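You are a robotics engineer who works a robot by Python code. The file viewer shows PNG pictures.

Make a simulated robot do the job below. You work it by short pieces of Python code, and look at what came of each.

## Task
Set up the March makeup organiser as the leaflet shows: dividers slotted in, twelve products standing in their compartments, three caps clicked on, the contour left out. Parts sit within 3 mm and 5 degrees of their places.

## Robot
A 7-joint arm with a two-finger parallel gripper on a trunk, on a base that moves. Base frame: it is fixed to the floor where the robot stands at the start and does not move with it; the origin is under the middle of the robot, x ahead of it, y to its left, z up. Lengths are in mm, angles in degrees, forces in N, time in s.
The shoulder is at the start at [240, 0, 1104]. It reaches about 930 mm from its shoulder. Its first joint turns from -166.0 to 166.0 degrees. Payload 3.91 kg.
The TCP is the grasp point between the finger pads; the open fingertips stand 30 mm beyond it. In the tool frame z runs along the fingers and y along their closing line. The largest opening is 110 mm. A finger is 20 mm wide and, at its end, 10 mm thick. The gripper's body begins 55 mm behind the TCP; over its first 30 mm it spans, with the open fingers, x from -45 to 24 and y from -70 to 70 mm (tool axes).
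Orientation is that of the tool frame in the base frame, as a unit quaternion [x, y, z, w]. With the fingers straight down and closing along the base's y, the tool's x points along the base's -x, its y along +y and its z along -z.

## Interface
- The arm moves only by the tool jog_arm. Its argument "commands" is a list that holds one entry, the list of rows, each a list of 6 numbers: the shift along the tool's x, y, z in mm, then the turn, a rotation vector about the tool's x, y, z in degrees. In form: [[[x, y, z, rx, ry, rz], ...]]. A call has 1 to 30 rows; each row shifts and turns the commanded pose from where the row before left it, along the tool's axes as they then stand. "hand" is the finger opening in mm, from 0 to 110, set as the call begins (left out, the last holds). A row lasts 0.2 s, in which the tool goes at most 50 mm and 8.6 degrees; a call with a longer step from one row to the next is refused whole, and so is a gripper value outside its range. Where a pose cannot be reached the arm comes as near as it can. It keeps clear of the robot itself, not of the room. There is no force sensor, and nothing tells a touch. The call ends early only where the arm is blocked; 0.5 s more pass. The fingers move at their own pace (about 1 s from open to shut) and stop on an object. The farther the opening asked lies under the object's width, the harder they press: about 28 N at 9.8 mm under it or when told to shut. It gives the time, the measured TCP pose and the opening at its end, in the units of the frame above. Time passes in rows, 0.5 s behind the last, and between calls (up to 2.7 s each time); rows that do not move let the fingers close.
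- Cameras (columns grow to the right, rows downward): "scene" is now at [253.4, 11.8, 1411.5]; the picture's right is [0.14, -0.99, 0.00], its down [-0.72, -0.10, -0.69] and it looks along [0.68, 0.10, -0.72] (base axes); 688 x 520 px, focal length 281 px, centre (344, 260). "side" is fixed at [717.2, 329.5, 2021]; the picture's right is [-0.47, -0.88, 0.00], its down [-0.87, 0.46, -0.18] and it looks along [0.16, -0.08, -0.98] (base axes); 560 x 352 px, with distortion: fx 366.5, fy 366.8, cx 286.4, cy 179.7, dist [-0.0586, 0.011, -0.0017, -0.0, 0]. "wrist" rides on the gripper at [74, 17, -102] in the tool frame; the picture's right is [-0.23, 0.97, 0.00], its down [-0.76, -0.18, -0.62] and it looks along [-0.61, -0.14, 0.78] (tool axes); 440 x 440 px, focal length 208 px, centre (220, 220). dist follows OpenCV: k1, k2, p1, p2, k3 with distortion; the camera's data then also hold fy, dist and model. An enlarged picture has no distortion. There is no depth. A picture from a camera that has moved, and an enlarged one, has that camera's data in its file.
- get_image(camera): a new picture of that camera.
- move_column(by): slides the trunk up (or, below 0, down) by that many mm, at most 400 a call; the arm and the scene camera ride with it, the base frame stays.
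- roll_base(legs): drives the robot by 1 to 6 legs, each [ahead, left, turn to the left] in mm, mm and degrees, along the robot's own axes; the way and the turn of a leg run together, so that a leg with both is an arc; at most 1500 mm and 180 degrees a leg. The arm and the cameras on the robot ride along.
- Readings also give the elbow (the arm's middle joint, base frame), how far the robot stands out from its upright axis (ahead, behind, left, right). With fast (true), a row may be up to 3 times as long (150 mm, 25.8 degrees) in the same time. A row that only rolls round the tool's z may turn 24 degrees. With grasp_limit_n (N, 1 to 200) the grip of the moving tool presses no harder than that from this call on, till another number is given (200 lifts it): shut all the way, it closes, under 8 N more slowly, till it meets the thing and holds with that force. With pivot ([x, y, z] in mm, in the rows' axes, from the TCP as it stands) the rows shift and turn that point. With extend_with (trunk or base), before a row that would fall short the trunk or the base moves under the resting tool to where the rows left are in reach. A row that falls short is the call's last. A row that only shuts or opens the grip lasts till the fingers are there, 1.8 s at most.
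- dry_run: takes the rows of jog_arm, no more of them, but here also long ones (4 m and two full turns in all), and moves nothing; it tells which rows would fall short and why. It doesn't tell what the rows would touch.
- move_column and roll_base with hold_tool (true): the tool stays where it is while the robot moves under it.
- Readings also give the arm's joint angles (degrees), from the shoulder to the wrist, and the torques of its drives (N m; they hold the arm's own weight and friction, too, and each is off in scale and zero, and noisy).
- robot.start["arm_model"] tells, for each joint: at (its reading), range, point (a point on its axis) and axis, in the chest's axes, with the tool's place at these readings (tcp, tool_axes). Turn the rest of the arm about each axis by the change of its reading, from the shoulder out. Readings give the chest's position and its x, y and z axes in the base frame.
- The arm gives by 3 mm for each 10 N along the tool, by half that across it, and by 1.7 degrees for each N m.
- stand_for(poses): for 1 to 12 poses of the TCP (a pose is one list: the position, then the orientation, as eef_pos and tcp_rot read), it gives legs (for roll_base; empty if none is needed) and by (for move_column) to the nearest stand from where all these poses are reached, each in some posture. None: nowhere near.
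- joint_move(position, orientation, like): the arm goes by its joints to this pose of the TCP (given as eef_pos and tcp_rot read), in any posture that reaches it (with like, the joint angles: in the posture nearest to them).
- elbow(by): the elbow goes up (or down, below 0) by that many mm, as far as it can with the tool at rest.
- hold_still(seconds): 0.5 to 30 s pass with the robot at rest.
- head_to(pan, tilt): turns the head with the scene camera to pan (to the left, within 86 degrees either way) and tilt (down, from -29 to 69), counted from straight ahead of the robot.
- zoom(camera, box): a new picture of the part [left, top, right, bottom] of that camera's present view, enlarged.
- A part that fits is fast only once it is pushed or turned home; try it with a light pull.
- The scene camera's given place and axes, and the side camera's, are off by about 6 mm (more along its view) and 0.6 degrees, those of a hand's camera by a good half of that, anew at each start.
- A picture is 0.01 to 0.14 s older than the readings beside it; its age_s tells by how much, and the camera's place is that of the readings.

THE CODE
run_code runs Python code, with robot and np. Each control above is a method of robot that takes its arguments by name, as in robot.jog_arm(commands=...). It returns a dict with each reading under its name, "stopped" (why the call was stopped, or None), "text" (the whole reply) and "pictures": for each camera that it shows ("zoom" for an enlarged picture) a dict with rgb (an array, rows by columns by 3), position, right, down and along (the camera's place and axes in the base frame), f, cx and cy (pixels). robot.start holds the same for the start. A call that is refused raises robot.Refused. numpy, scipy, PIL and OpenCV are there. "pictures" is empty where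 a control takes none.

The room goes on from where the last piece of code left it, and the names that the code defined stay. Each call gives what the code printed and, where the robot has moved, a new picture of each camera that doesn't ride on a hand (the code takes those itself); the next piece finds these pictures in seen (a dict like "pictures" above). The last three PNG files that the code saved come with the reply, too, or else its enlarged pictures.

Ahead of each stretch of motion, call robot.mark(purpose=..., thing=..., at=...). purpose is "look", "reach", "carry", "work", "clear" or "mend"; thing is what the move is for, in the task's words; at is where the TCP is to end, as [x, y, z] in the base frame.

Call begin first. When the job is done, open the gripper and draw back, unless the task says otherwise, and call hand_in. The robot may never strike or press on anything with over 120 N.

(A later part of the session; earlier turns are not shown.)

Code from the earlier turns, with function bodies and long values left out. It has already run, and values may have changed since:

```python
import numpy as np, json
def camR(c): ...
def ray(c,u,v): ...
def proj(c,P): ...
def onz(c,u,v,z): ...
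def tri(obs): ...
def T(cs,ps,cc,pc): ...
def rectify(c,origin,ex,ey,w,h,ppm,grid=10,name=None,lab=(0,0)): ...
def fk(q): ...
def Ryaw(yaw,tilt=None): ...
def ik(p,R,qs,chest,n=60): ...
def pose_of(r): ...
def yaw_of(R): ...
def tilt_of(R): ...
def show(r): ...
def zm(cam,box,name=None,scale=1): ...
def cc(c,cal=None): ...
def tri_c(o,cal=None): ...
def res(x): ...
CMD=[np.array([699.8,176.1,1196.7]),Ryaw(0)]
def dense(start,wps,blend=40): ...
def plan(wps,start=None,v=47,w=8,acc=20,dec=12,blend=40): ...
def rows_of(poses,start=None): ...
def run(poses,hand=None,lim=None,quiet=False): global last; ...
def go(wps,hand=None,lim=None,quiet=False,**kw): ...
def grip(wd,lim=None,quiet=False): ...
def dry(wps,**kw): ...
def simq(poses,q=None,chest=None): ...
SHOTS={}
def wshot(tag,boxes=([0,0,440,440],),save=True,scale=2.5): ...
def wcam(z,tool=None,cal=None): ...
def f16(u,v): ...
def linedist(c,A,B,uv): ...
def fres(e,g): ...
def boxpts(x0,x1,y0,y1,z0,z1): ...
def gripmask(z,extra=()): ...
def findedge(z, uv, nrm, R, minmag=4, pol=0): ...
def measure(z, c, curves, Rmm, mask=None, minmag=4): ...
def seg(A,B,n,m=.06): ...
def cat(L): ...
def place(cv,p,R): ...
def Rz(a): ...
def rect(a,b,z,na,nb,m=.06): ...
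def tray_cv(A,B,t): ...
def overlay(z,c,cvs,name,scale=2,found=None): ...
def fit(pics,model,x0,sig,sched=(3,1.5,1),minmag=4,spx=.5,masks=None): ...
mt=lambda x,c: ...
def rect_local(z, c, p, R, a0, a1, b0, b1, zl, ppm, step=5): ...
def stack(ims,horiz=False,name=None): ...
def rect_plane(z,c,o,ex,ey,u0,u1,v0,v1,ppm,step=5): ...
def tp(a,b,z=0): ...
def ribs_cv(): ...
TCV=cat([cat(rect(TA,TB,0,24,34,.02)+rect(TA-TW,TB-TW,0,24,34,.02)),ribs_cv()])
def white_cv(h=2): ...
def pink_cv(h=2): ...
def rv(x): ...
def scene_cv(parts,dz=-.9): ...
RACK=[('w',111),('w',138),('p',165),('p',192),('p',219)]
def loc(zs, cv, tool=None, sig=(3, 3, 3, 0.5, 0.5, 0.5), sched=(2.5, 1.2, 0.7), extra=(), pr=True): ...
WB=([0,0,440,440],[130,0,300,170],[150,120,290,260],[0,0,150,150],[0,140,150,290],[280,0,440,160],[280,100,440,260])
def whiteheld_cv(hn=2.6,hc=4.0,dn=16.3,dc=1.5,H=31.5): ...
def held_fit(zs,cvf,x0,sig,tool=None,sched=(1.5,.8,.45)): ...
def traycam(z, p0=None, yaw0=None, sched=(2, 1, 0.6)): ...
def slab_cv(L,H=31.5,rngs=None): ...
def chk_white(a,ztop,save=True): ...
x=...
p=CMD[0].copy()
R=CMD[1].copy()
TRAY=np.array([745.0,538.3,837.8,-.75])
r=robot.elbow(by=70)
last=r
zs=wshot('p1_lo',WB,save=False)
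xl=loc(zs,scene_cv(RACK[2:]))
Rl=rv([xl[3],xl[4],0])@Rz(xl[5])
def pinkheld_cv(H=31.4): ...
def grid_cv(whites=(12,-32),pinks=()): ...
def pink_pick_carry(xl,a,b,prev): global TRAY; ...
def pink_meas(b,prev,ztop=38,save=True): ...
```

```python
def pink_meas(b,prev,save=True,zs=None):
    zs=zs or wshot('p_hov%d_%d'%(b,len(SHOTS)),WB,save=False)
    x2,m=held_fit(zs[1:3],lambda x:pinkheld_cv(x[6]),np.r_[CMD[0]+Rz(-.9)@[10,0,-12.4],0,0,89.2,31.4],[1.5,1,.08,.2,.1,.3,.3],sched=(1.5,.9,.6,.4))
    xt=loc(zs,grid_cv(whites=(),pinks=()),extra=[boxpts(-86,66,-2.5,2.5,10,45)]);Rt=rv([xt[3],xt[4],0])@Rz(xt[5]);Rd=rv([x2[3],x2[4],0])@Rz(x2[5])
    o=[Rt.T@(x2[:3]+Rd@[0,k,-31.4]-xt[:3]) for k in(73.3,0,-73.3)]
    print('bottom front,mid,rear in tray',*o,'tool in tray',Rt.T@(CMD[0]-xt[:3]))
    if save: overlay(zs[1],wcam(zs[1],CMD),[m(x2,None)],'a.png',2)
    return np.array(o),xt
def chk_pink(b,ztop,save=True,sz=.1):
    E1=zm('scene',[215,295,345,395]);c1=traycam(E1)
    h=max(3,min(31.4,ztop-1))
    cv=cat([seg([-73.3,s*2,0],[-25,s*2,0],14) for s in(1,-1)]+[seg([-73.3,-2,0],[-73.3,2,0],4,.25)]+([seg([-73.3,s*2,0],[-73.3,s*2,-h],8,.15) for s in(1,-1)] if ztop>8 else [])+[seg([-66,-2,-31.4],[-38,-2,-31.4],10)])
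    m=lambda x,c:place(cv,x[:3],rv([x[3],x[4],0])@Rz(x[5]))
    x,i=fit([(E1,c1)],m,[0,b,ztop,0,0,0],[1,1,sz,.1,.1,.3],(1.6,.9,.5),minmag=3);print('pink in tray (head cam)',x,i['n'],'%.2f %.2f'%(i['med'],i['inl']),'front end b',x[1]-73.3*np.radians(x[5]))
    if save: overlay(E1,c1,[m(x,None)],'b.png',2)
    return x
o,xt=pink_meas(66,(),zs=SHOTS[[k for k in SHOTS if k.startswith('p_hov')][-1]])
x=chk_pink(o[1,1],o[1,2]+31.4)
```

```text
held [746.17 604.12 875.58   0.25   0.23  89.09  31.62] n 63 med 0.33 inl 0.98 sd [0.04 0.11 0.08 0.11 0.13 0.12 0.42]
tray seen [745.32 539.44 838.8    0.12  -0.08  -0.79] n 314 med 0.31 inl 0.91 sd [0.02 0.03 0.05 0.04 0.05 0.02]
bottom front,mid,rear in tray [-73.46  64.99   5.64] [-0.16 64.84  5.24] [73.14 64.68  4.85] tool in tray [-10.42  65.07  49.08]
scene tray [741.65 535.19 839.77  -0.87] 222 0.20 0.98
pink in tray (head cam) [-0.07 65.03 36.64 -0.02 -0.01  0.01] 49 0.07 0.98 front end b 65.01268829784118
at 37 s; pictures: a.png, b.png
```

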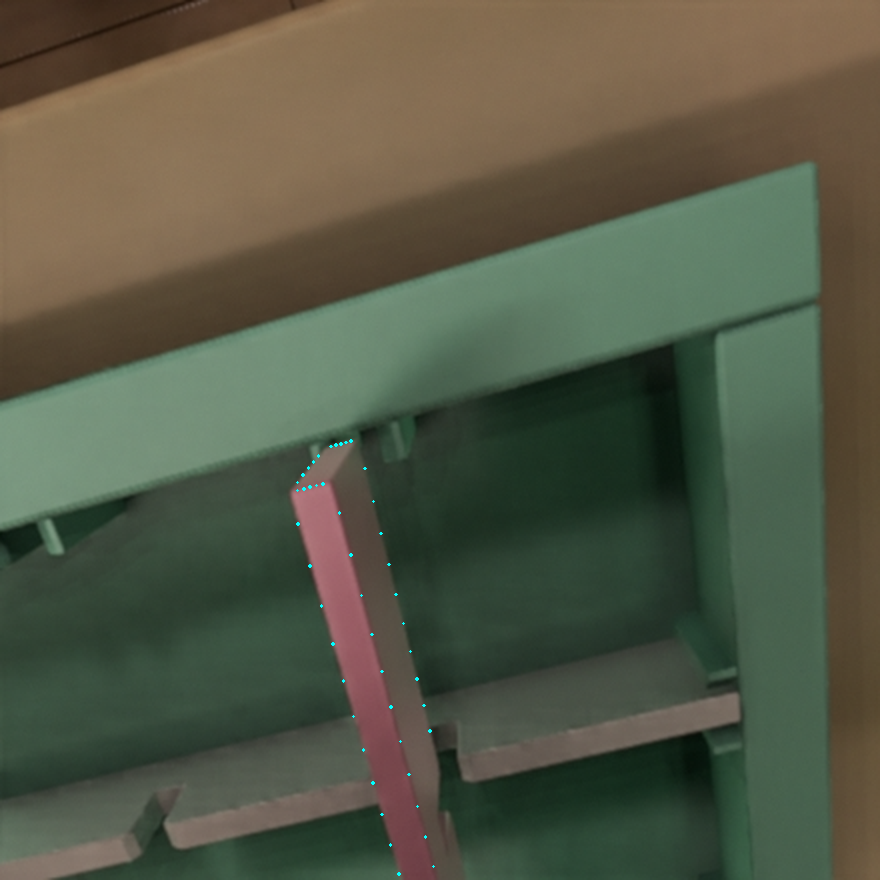

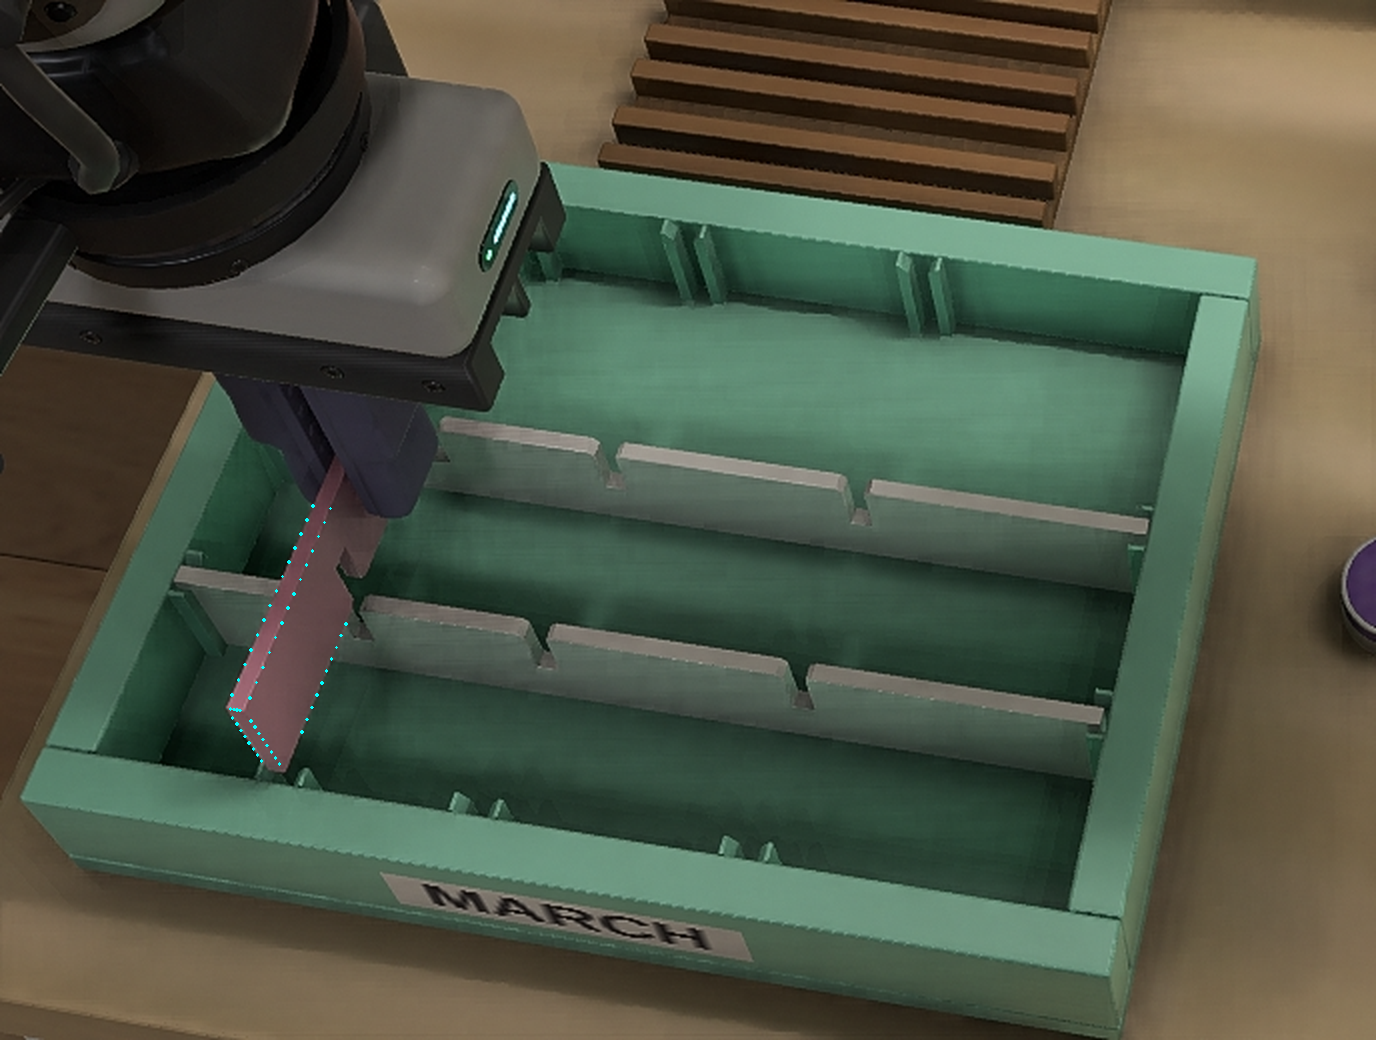

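```python
def pink_insert(b,da,db,dyaw,hb,prev):
    yaw=yaw_of(CMD[1])+dyaw
    p=CMD[0]+Rz(-.9)@[da,db,0];z0=last['eef_pos'][2]-CMD[0][2]
    go([(p+[0,0,-2],yaw,2),(p+[0,0,-(hb+4.5)],yaw)],v=6,acc=5,dec=3)
    o,xt=pink_meas(b,prev,save=False)
    if o[1,2]>-2.8 or abs(o[0,2]-o[2,2])>1.6: print('NOT ENTERED');return False
    robot.mark(purpose='work',thing='cross divider',at=[float(v) for v in (CMD[0]+[0,0,-27]).round()])
    c=Rz(-.9)@np.clip([-o[1,0],b-o[1,1],0],-.5,.5)*.6
    go([(CMD[0]+c+[0,0,-(31.3+o[1,2]+2.2)],yaw)],v=7,acc=5,dec=3)
    o,xt=pink_meas(b,prev,save=False);x=chk_pink(b,o[1,2]+31.4,sz=.3)
    return o,xt
res_=pink_insert(66,.1,1.0,.05,5.2,())
```

```text
t 37.9 p [735.8 603.8 878.3] yaw -1.03 tilt [-0.12 -0.11] w 3.2 stopped None
   q [13.5, 102.1, -109.7, 120.6, -89.2, 67.1, -74.1] elbow [789.8, 273.9, 1225.4] base [195.6, 324.6, 0.2] chest [334.9, 326.1, 1159.1] tq [-0.96, 14.67, 7.1, -1.59, 0.04, -0.14, -0.03]
   meas-cmd [-0.04 -1.73  0.  ] [-0.12 -0.11 -0.18]
held [745.56 605.22 865.89   0.24  -0.06  89.24  31.4 ] n 54 med 0.27 inl 0.94 sd [0.08 0.1  0.08 0.1  0.13 0.11 0.3 ]
tray seen [745.87 538.98 837.61   0.11  -0.07  -0.66] n 280 med 0.31 inl 0.90 sd [0.02 0.03 0.05 0.04 0.06 0.02]
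bottom front,mid,rear in tray [-74.35  66.49  -3.24] [-1.05 66.36 -3.26] [72.25 66.22 -3.27] tool in tray [-10.75  66.51  40.57]
t 39.5 p [736.2 603.5 850.4] yaw -1.03 tilt [-0.12 -0.23] w 3.2 stopped None
   q [12.4, 99.7, -112.9, 119.5, -92.7, 65.4, -73.3] elbow [790.7, 280.1, 1206.1] base [195.6, 324.6, 0.2] chest [334.6, 325.9, 1159.3] tq [-0.63, 12.9, 5.29, -0.24, -0.06, -0.32, -0.07]
   meas-cmd [ 0.07 -1.81  2.34] [-0.12 -0.23 -0.18]
held [746.57 604.64 835.63  -0.05  -0.05  88.9   31.35] n 56 med 0.38 inl 0.96 sd [0.04 0.11 0.09 0.1  0.11 0.12 0.3 ]
tray seen [746.18 538.81 836.08   0.14   0.48  -0.59] n 223 med 0.39 inl 0.86 sd [0.03 0.03 0.04 0.03 0.07 0.02]
bottom front,mid,rear in tray [-73.29  66.37 -32.68] [  0.    65.72 -32.  ] [ 73.3   65.07 -31.33] tool in tray [-10.83  66.42  11.73]
scene tray [741.59 535.05 839.91  -0.88] 218 0.21 0.98
pink in tray (head cam) [-0.08 66.29 -0.61  0.01  0.   -0.08] 41 0.19 0.95 front end b 66.38664964776389
at 40 s; pictures: scene, side, b.png
```

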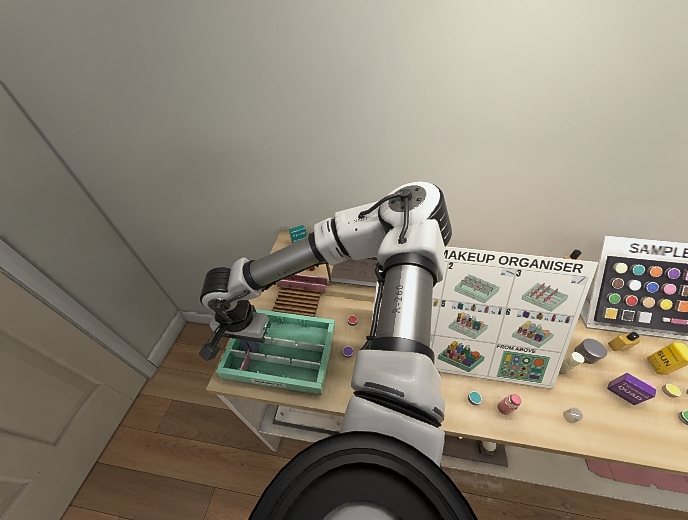

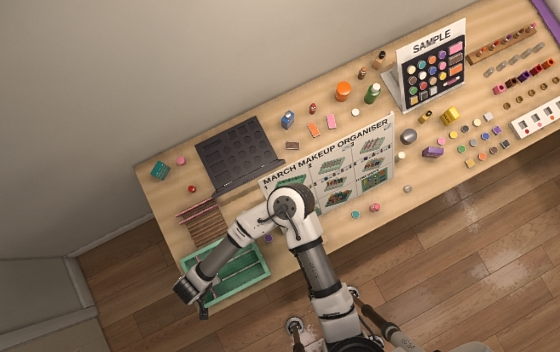

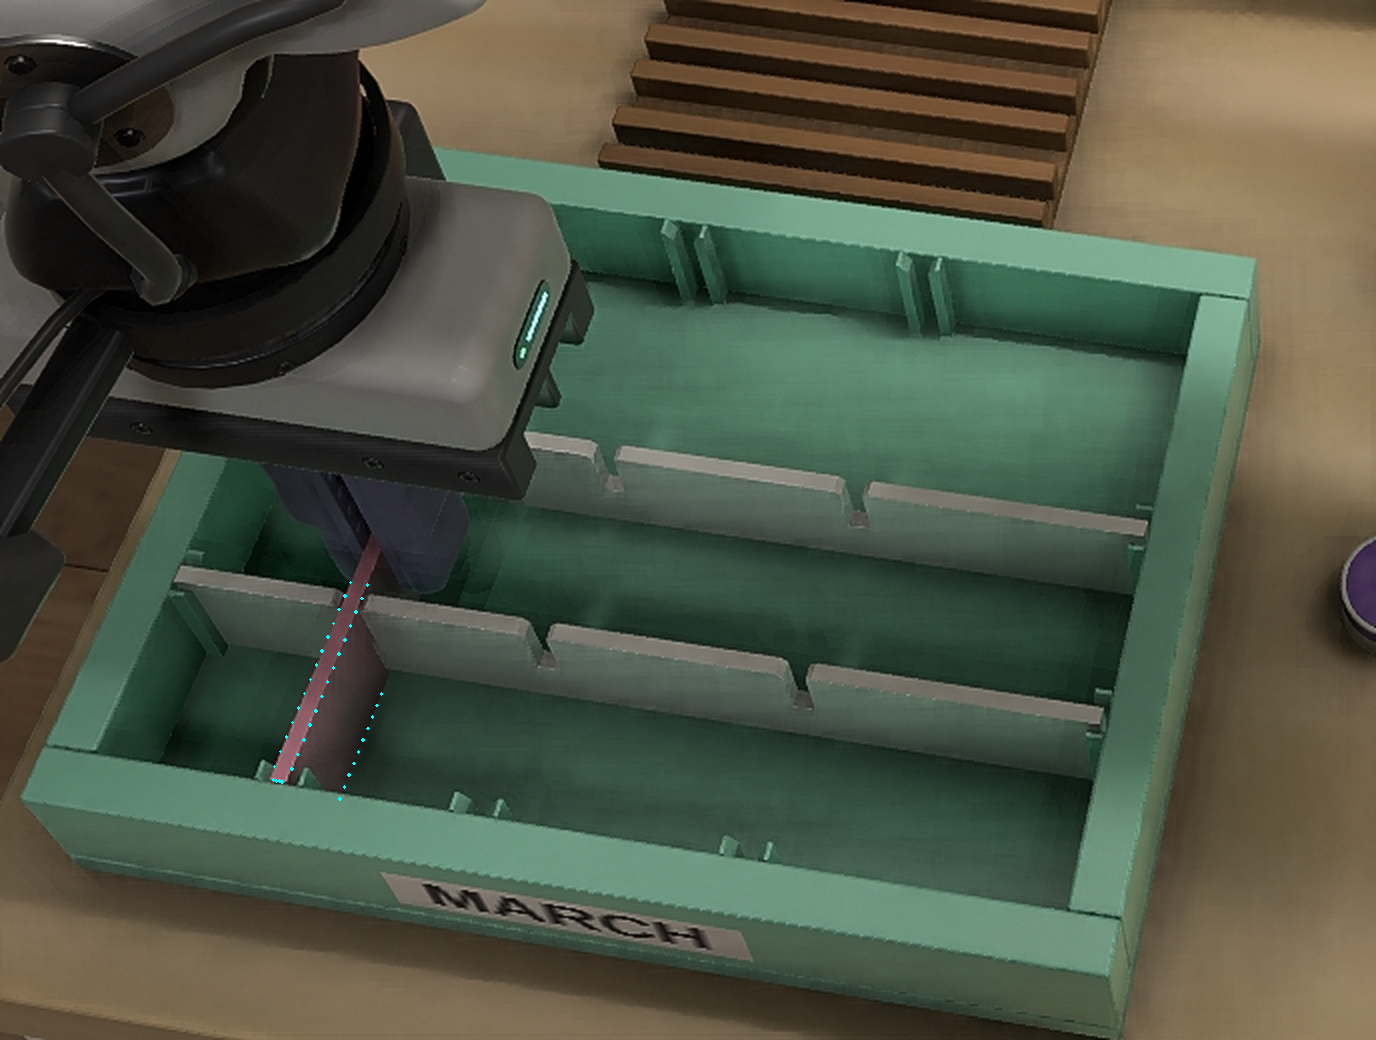

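```python
def pink_next(a,rest):
    global TRAY
    robot.mark(purpose='clear',thing='cross divider',at=[float(v) for v in (CMD[0]+[0,0,46]).round()])
    run([(CMD[0]+[0,0,1.5],CMD[1].copy())],quiet=True);grip(16,quiet=True)
    p=CMD[0].copy();y0=yaw_of(CMD[1])
    TRAY=np.array([744.2,537.6,837.6,-.7])
    robot.mark(purpose='reach',thing='cross divider',at=[float(v) for v in tp(a,10,11.5).round()])
    go([(p+[0,0,50],y0,14),(tp(a-12,10,64),-90.8,8),(tp(a,10,52),-90.8,10),(tp(a,10,11.5),-90.8)])
    zs=wshot('p_lo%d'%a,WB,save=False)
    xl=loc(zs,scene_cv(rest));Rl=rv([xl[3],xl[4],0])@Rz(xl[5]);print('tool in tray',Rl.T@(CMD[0]-xl[:3]))
    overlay(zs[0],wcam(zs[0],CMD),[place(scene_cv(rest),xl[:3],Rl)],'a.png',2)
    return xl
xl=pink_next(192,RACK[3:])
E2=zm('side',[172,226,276,312],'b.png',2);c2=traycam(E2)
```

```text
t 44.5 p [938.9 543.3 847.2] yaw -90.81 tilt [0.   0.16] w 16.0 stopped None
   q [17.3, 98.9, -115.1, 90.1, -79.9, 65.2, -20.7] elbow [785.6, 251.5, 1198.1] base [195.6, 324.6, 0.2] chest [334.3, 327.8, 1156.6] tq [-0.51, 19.32, 7.24, -2.08, -0.02, -0.2, 0.04]
   meas-cmd [ 2.59 -1.95 -1.9 ] [ 0.    0.16 -0.01]
tray seen [743.73 538.07 839.09  -0.15   0.1   -0.84] n 166 med 0.16 inl 0.96 sd [0.03 0.11 0.11 0.07 0.07 0.03]
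tool in tray [192.43   9.99  10.37]
side tray [741.92 535.42 839.73  -0.89] 257 0.09 1.00
at 45 s; pictures: scene, side, a.png, b.png
```

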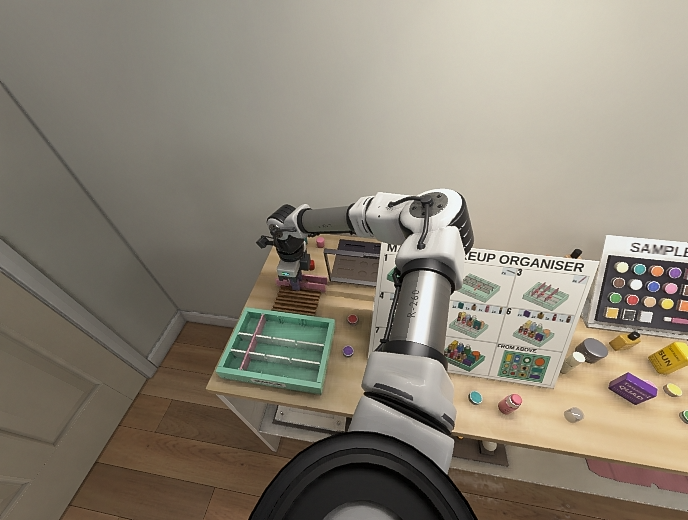

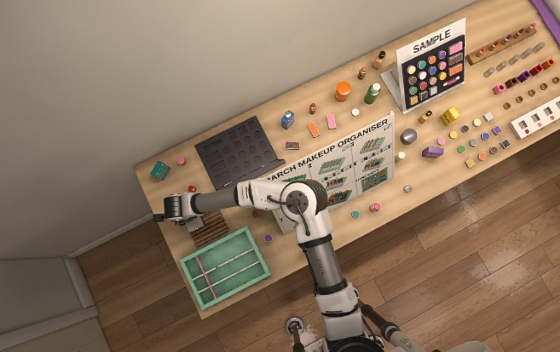

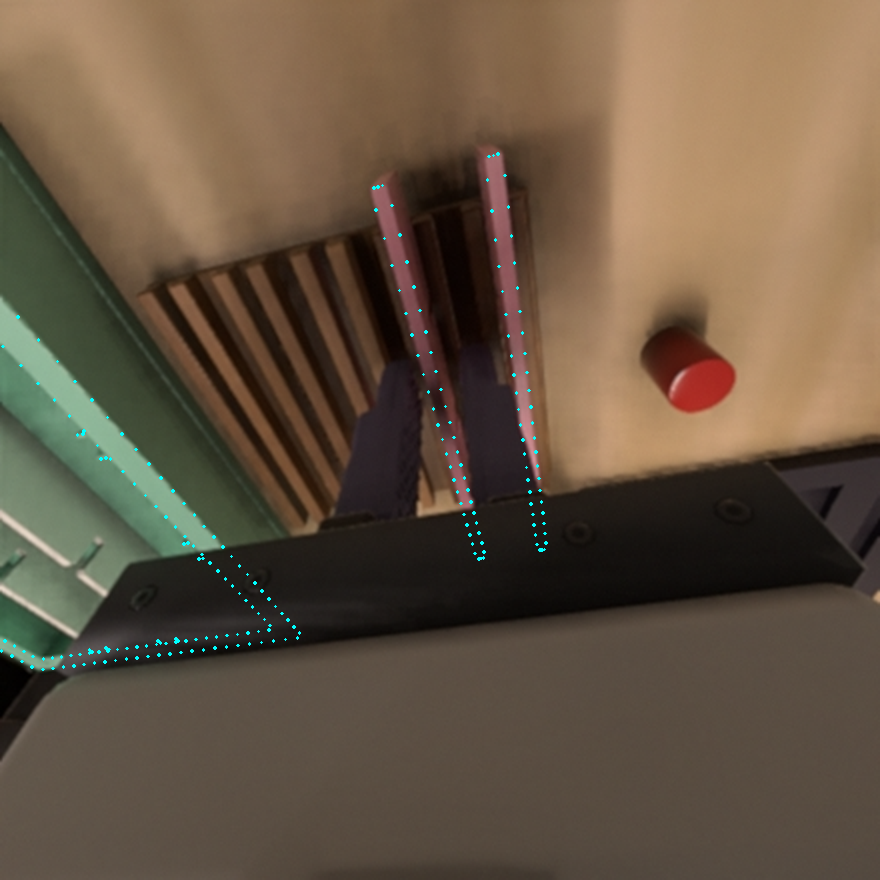

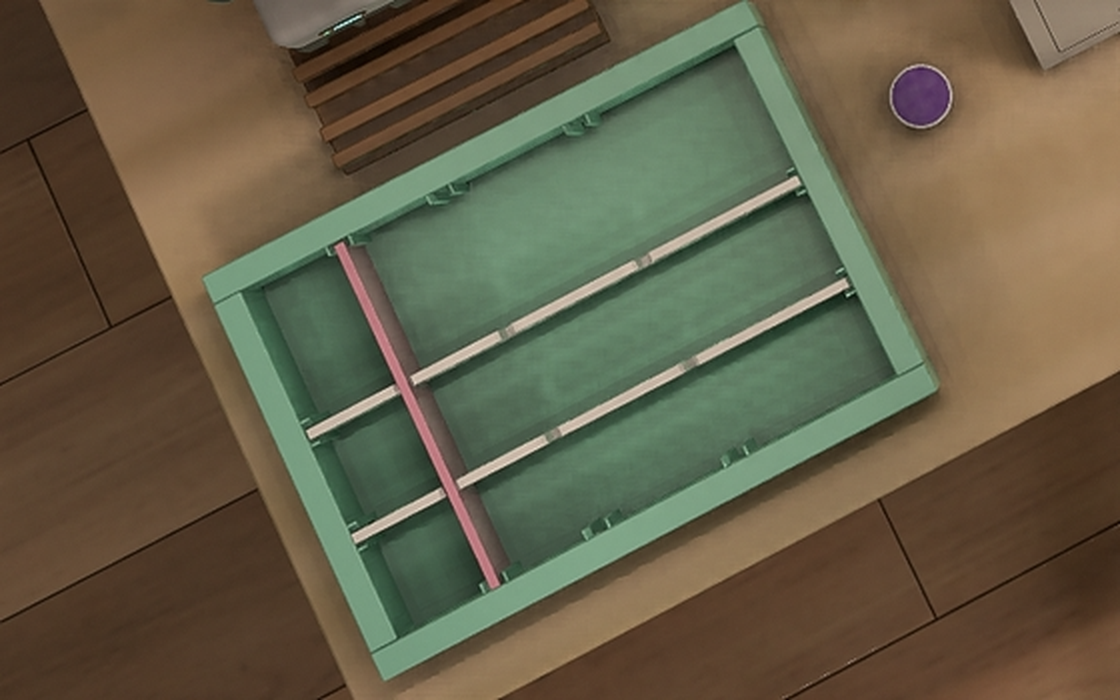

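```python
pink_pick_carry(xl,192,22.5,(66,))
o,xt=pink_meas(22,(66,))
x=chk_pink(o[1,1],o[1,2]+31.4)
```

```text
width 3.3
t 49.4 p [735.3 561.2 889.5] yaw -1.03 tilt [0.   0.11] w 3.2 stopped None
   q [21.0, 104.7, -108.9, 126.4, -88.8, 66.2, -76.3] elbow [773.2, 233.4, 1237.0] base [195.6, 324.6, 0.2] chest [335.1, 326.5, 1157.9] tq [-0.31, 13.83, 7.1, -0.93, -0.02, -0.1, 0.01]
   meas-cmd [0.18 0.16 1.5 ] [ 0.    0.11 -0.13]
held [745.12 560.99 875.6   -0.01   0.05  89.15  31.46] n 59 med 0.15 inl 0.93 sd [0.03 0.09 0.08 0.08 0.08 0.1  0.29]
tray seen [745.31 538.01 837.26   0.08  -0.1   -0.73] n 340 med 0.33 inl 0.91 sd [0.02 0.05 0.04 0.04 0.04 0.01]
bottom front,mid,rear in tray [-73.79  23.14   7.11] [-0.49 22.98  6.91] [72.81 22.82  6.71] tool in tray [-10.39  22.97  50.73]
scene tray [741.68 535.21 839.62  -0.87] 187 0.21 0.99
pink in tray (head cam) [-0.89 22.12 38.31  0.01 -0.01 -0.01] 47 0.10 1.00 front end b 22.13552473066075
at 49 s; pictures: scene, side, a.png, b.png
```

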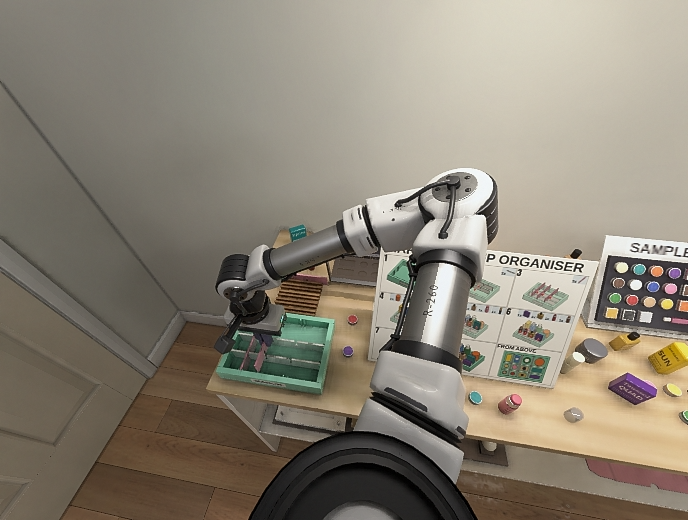

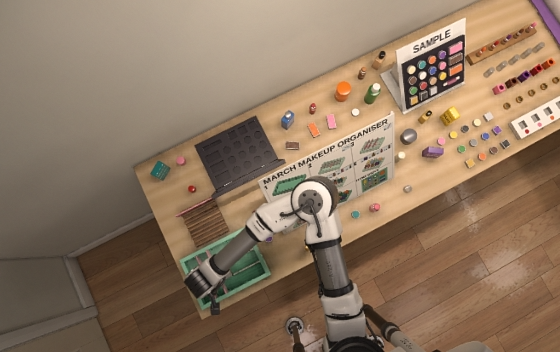

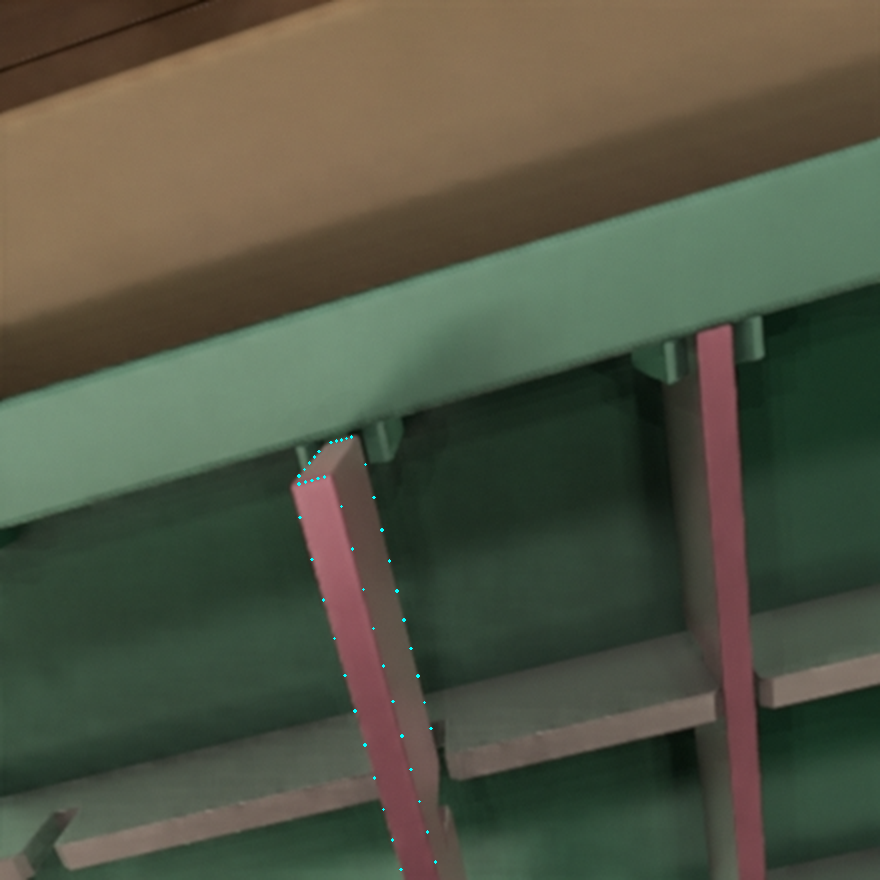

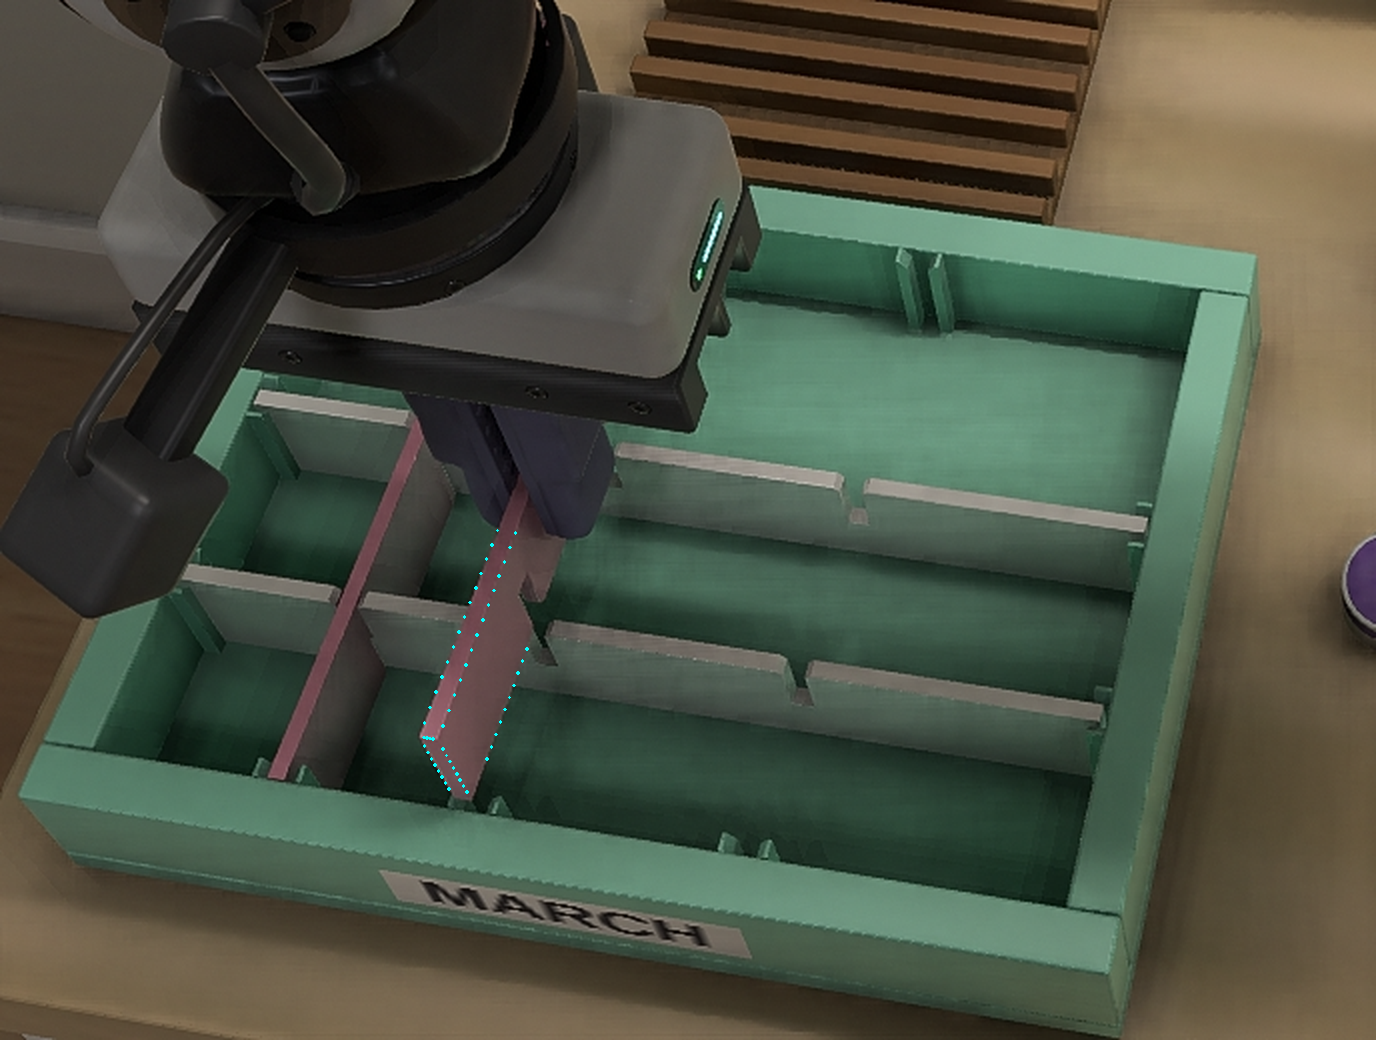

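```python
res_=pink_insert(22.2,.75,-.5,.05,6.5,(66,))
```

```text
t 50.4 p [736.8 560.6 877. ] yaw -1.03 tilt [0.   0.11] w 3.2 stopped None
   q [20.7, 103.7, -110.3, 126.0, -90.3, 65.6, -76.0] elbow [776.3, 231.3, 1230.4] base [195.6, 324.6, 0.2] chest [335.3, 326.5, 1157.9] tq [-0.44, 13.72, 6.72, -1.4, -0.03, -0.07, -0.02]
   meas-cmd [0.94 0.07 0.  ] [ 0.    0.11 -0.18]
held [745.88 560.49 864.6   -0.03   0.03  89.21  31.43] n 56 med 0.15 inl 0.93 sd [0.03 0.09 0.08 0.08 0.09 0.1  0.29]
tray seen [745.19 538.56 837.07   0.04  -0.09  -0.65] n 314 med 0.37 inl 0.87 sd [0.02 0.06 0.04 0.04 0.04 0.02]
bottom front,mid,rear in tray [-72.88  22.1   -3.75] [ 0.42 21.92 -3.89] [73.72 21.75 -4.03] tool in tray [-9.52 21.89 39.93]
t 52.0 p [736.3 560.7 851.6] yaw -1.03 tilt [0.12 0.11] w 3.2 stopped None
   q [19.6, 101.4, -113.6, 124.8, -93.9, 64.0, -75.2] elbow [779.6, 237.0, 1215.2] base [195.6, 324.6, 0.2] chest [334.5, 325.6, 1158.1] tq [0.19, 12.16, 2.92, -2.62, -0.44, 0.21, -0.09]
   meas-cmd [0.69 0.   4.21] [ 0.12  0.11 -0.18]
held [745.66 560.27 834.97  -0.36  -1.66  89.17  31.33] n 59 med 0.34 inl 0.95 sd [0.03 0.1  0.08 0.11 0.11 0.11 0.31]
tray seen [744.56 538.69 835.11  -0.56  -0.09  -0.74] n 212 med 0.29 inl 0.87 sd [0.02 0.04 0.09 0.05 0.05 0.01]
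bottom front,mid,rear in tray [-71.59  21.85 -33.32] [  1.68  21.71 -31.32] [ 74.96  21.58 -29.32] tool in tray [-9.21 21.77 12.51]
scene tray [741.62 535.15 839.83  -0.86] 186 0.21 0.98
pink in tray (head cam) [ 0.68 21.37  0.05  0.06  0.   -0.11] 36 0.17 0.97 front end b 21.513213179232586
at 52 s; pictures: scene, side, b.png
```

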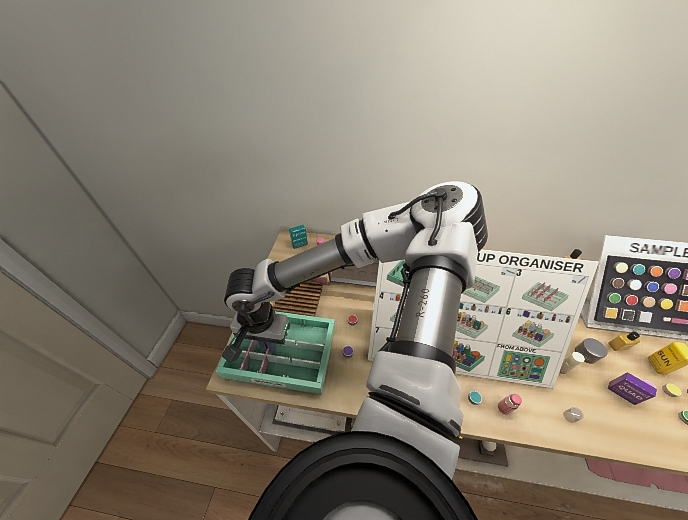

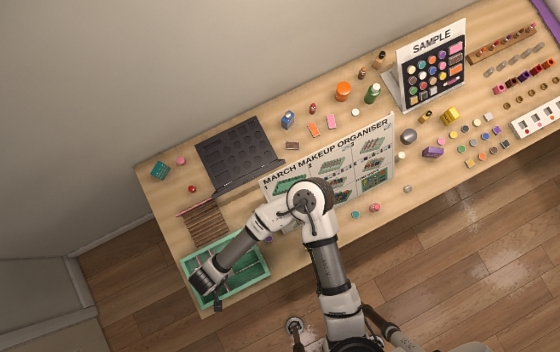

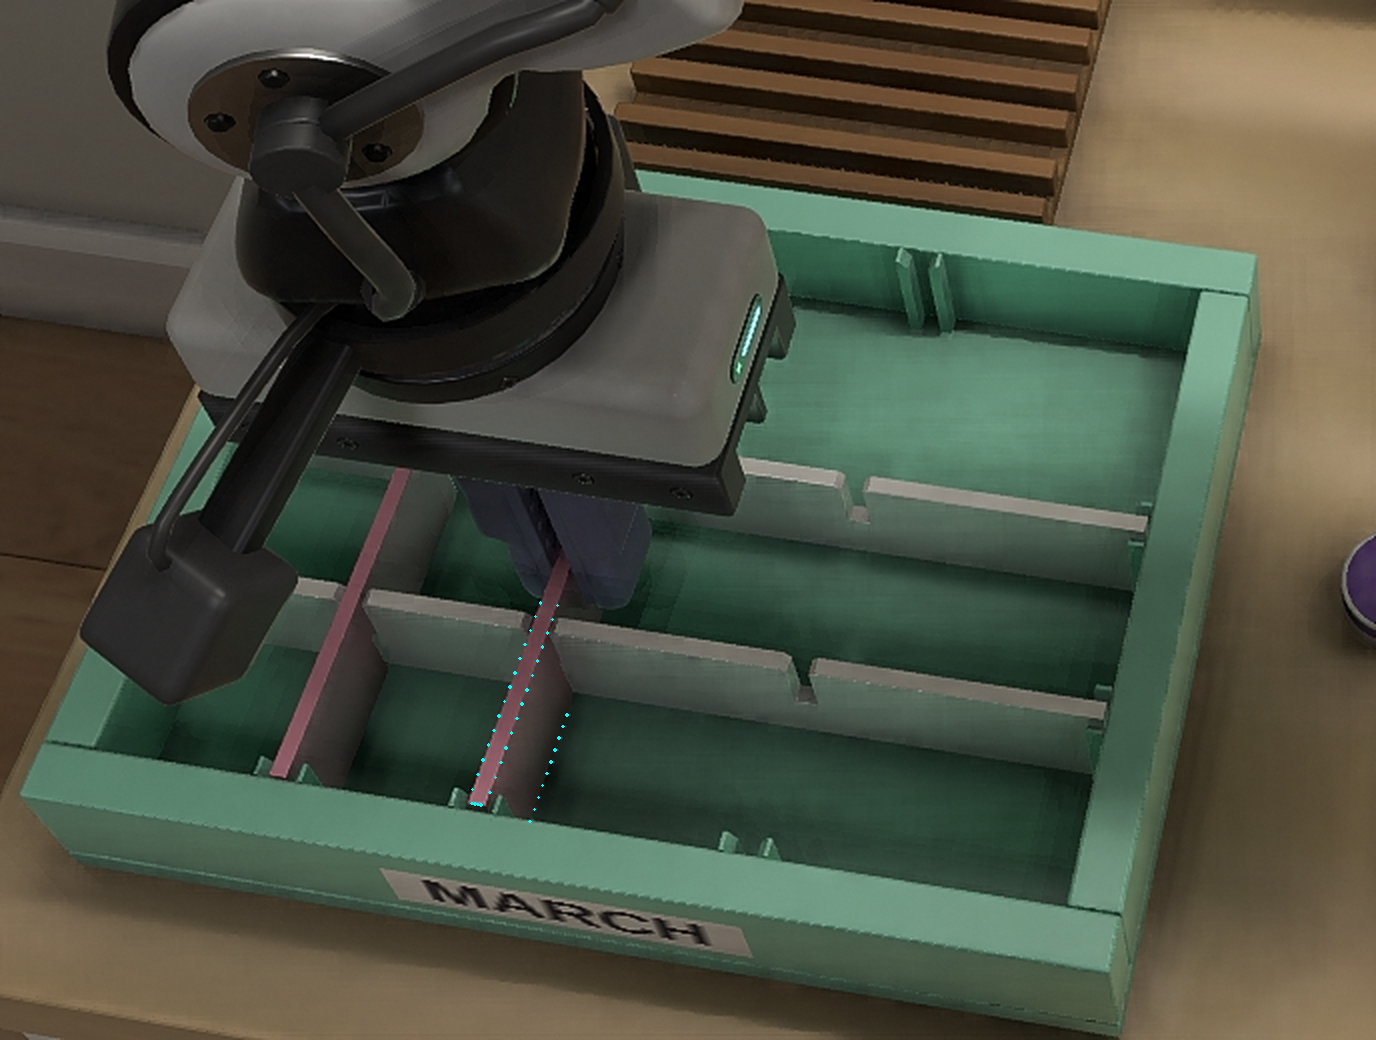

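```python
xl=pink_next(219,RACK[4:])
E2=zm('side',[165,180,276,312],'b.png',2)
```

```text
t 57.0 p [964.3 545.3 849. ] yaw -90.65 tilt [-0.16  0.  ] w 16.1 stopped None
   q [15.8, 97.5, -114.4, 84.1, -79.3, 66.9, -24.9] elbow [787.3, 259.5, 1192.0] base [195.6, 324.6, 0.2] chest [335.0, 325.9, 1158.1] tq [-0.08, 19.68, 7.71, -2.54, -0.1, -0.16, 0.01]
   meas-cmd [ 0.99  0.38 -0.1 ] [-0.16  0.    0.15]
tray seen [744.68 538.27 839.3    0.32   1.31  -1.16] n 111 med 0.26 inl 0.94 sd [0.13 0.12 0.43 0.13 0.38 0.04]
tool in tray [218.16  11.16  14.77]
at 57 s; pictures: scene, side, a.png, b.png
```

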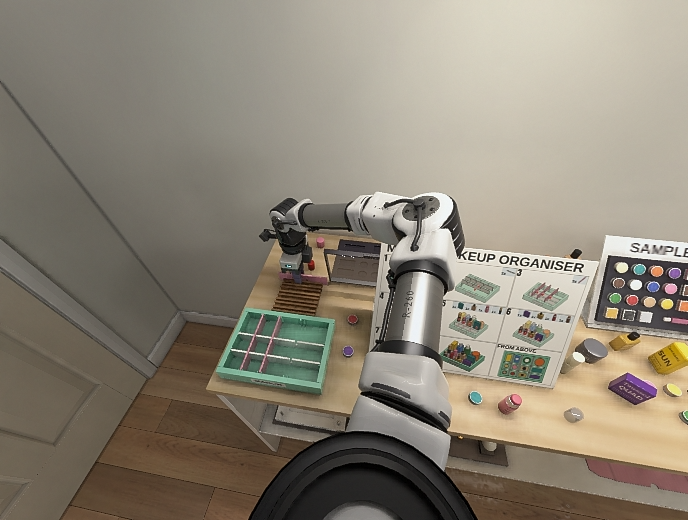

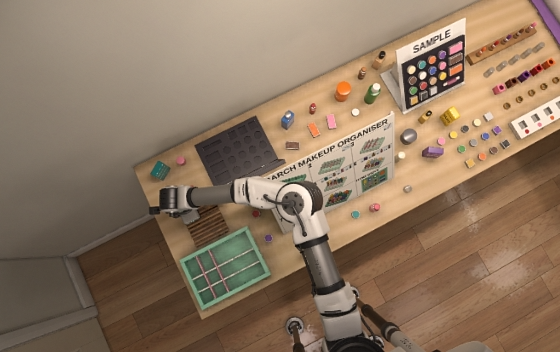

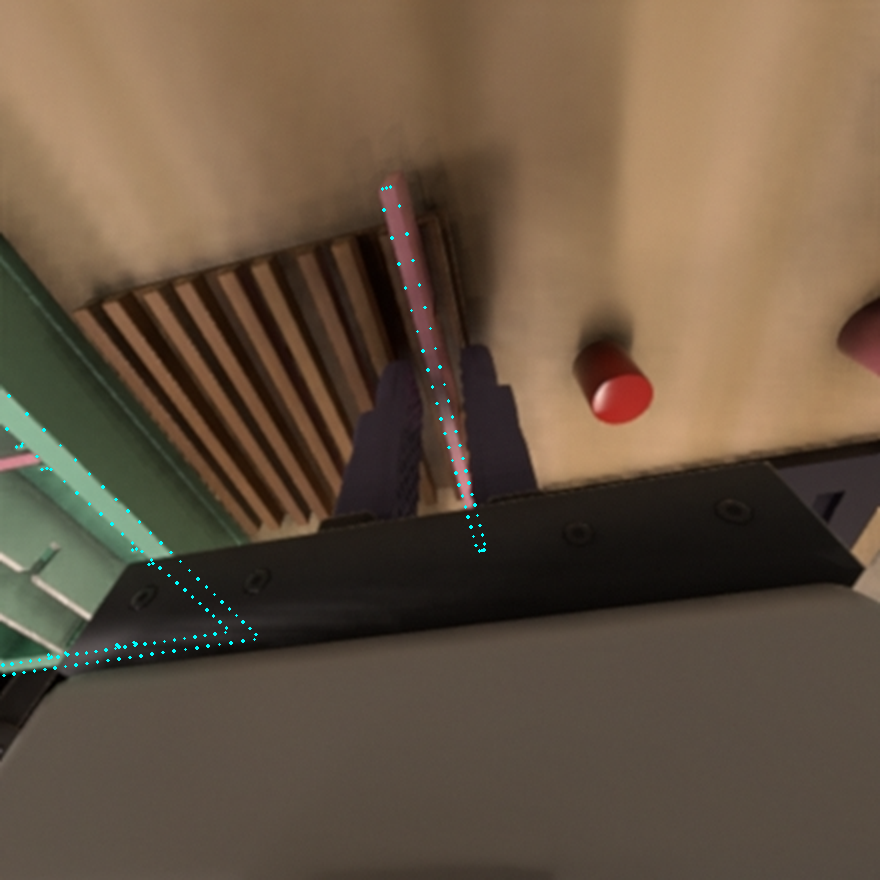

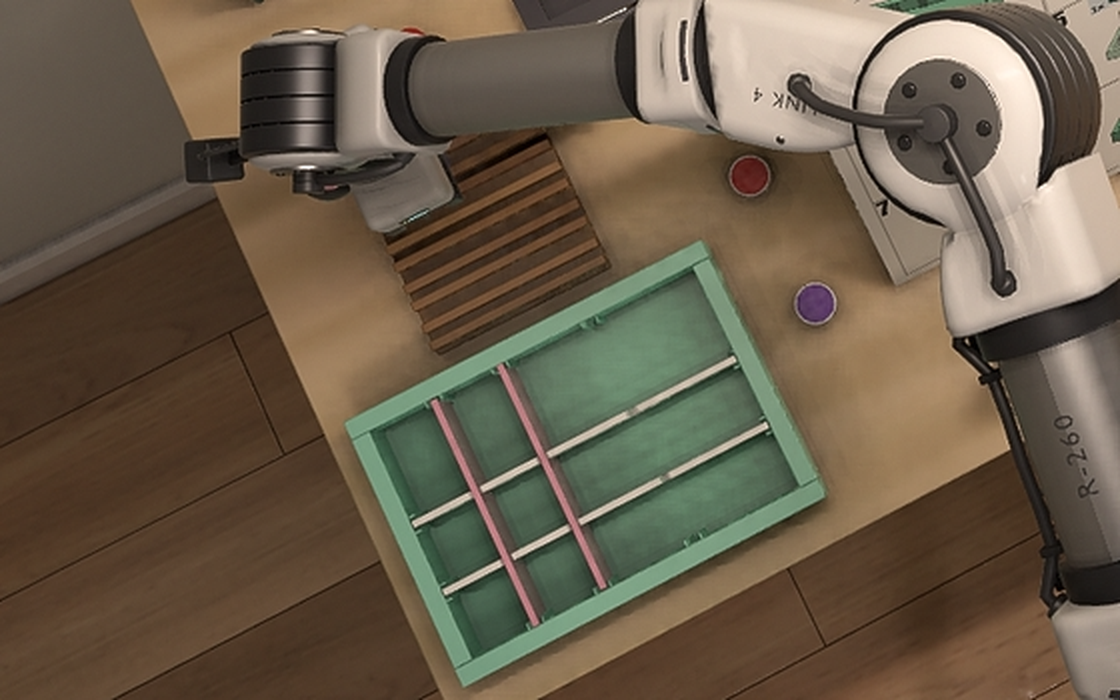

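```python
xl=loc(SHOTS['p_lo219'],scene_cv(RACK[4:]),sig=(3,3,3,.03,.03,.3));Rl=rv([xl[3],xl[4],0])@Rz(xl[5]);t=Rl.T@(CMD[0]-xl[:3]);print('tool in tray',t)
assert abs(t[0]-219)<2 and abs(t[2]-11.5)<2
p=xl[:3]+Rl@[219,10,11.5]
run([(p,Ryaw(-90.95))],quiet=True);grip(0,quiet=True);print('width',last['gripper_width'])
TRAY=np.array([745.2,538.4,837.6,-.8]);b=-38
robot.mark(purpose='carry',thing='cross divider',at=[float(v) for v in tp(-10,b,12).round()])
go([(p+[0,2,16],-90.9,8),(p+[0,12,62],-90.8,14),(tp(150,20,74),-68,30),(tp(-10,b,72),-.85,14),(tp(-10,b,50),-.85)])
o,xt=pink_meas(b,(66,22))
x=chk_pink(o[1,1],o[1,2]+31.4)
```

```text
tray seen [745.2  538.2  837.9    0.01   0.01  -1.06] n 109 med 0.22 inl 0.84 sd [0.04 0.1  0.05 0.03 0.03 0.03]
tool in tray [217.94  10.75  11.23]
width 3.2
t 62.0 p [736.  500.8 888.3] yaw -0.57 tilt [-0.34  0.  ] w 3.2 stopped None
   q [31.2, 106.1, -109.3, 132.6, -90.7, 65.4, -80.6] elbow [748.1, 173.7, 1245.0] base [195.6, 324.6, 0.2] chest [334.1, 325.8, 1156.0] tq [0.22, 13.74, 6.16, -0.77, -0.01, -0.17, -0.08]
   meas-cmd [1.33 0.26 0.7 ] [-0.34  0.    0.28]
held [744.38 500.6  875.19  -0.1    0.26  89.24  31.46] n 64 med 0.15 inl 0.95 sd [0.05 0.08 0.08 0.08 0.14 0.09 0.3 ]
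tray seen [745.35 538.32 837.77   0.23  -0.1   -1.13] n 277 med 0.29 inl 0.92 sd [0.02 0.04 0.03 0.03 0.04 0.01]
bottom front,mid,rear in tray [-73.67 -38.24   6.64] [ -0.37 -37.77   6.18] [ 72.93 -37.3    5.71] tool in tray [ -9.85 -37.77  50.  ]
scene tray [741.92 535.27 839.07  -0.87] 201 0.21 0.99
pink in tray (head cam) [ -0.68 -37.93  37.57  -0.3   -0.04   0.34] 49 0.27 1.00 front end b -38.372469782475655
at 62 s; pictures: scene, side, a.png, b.png
```

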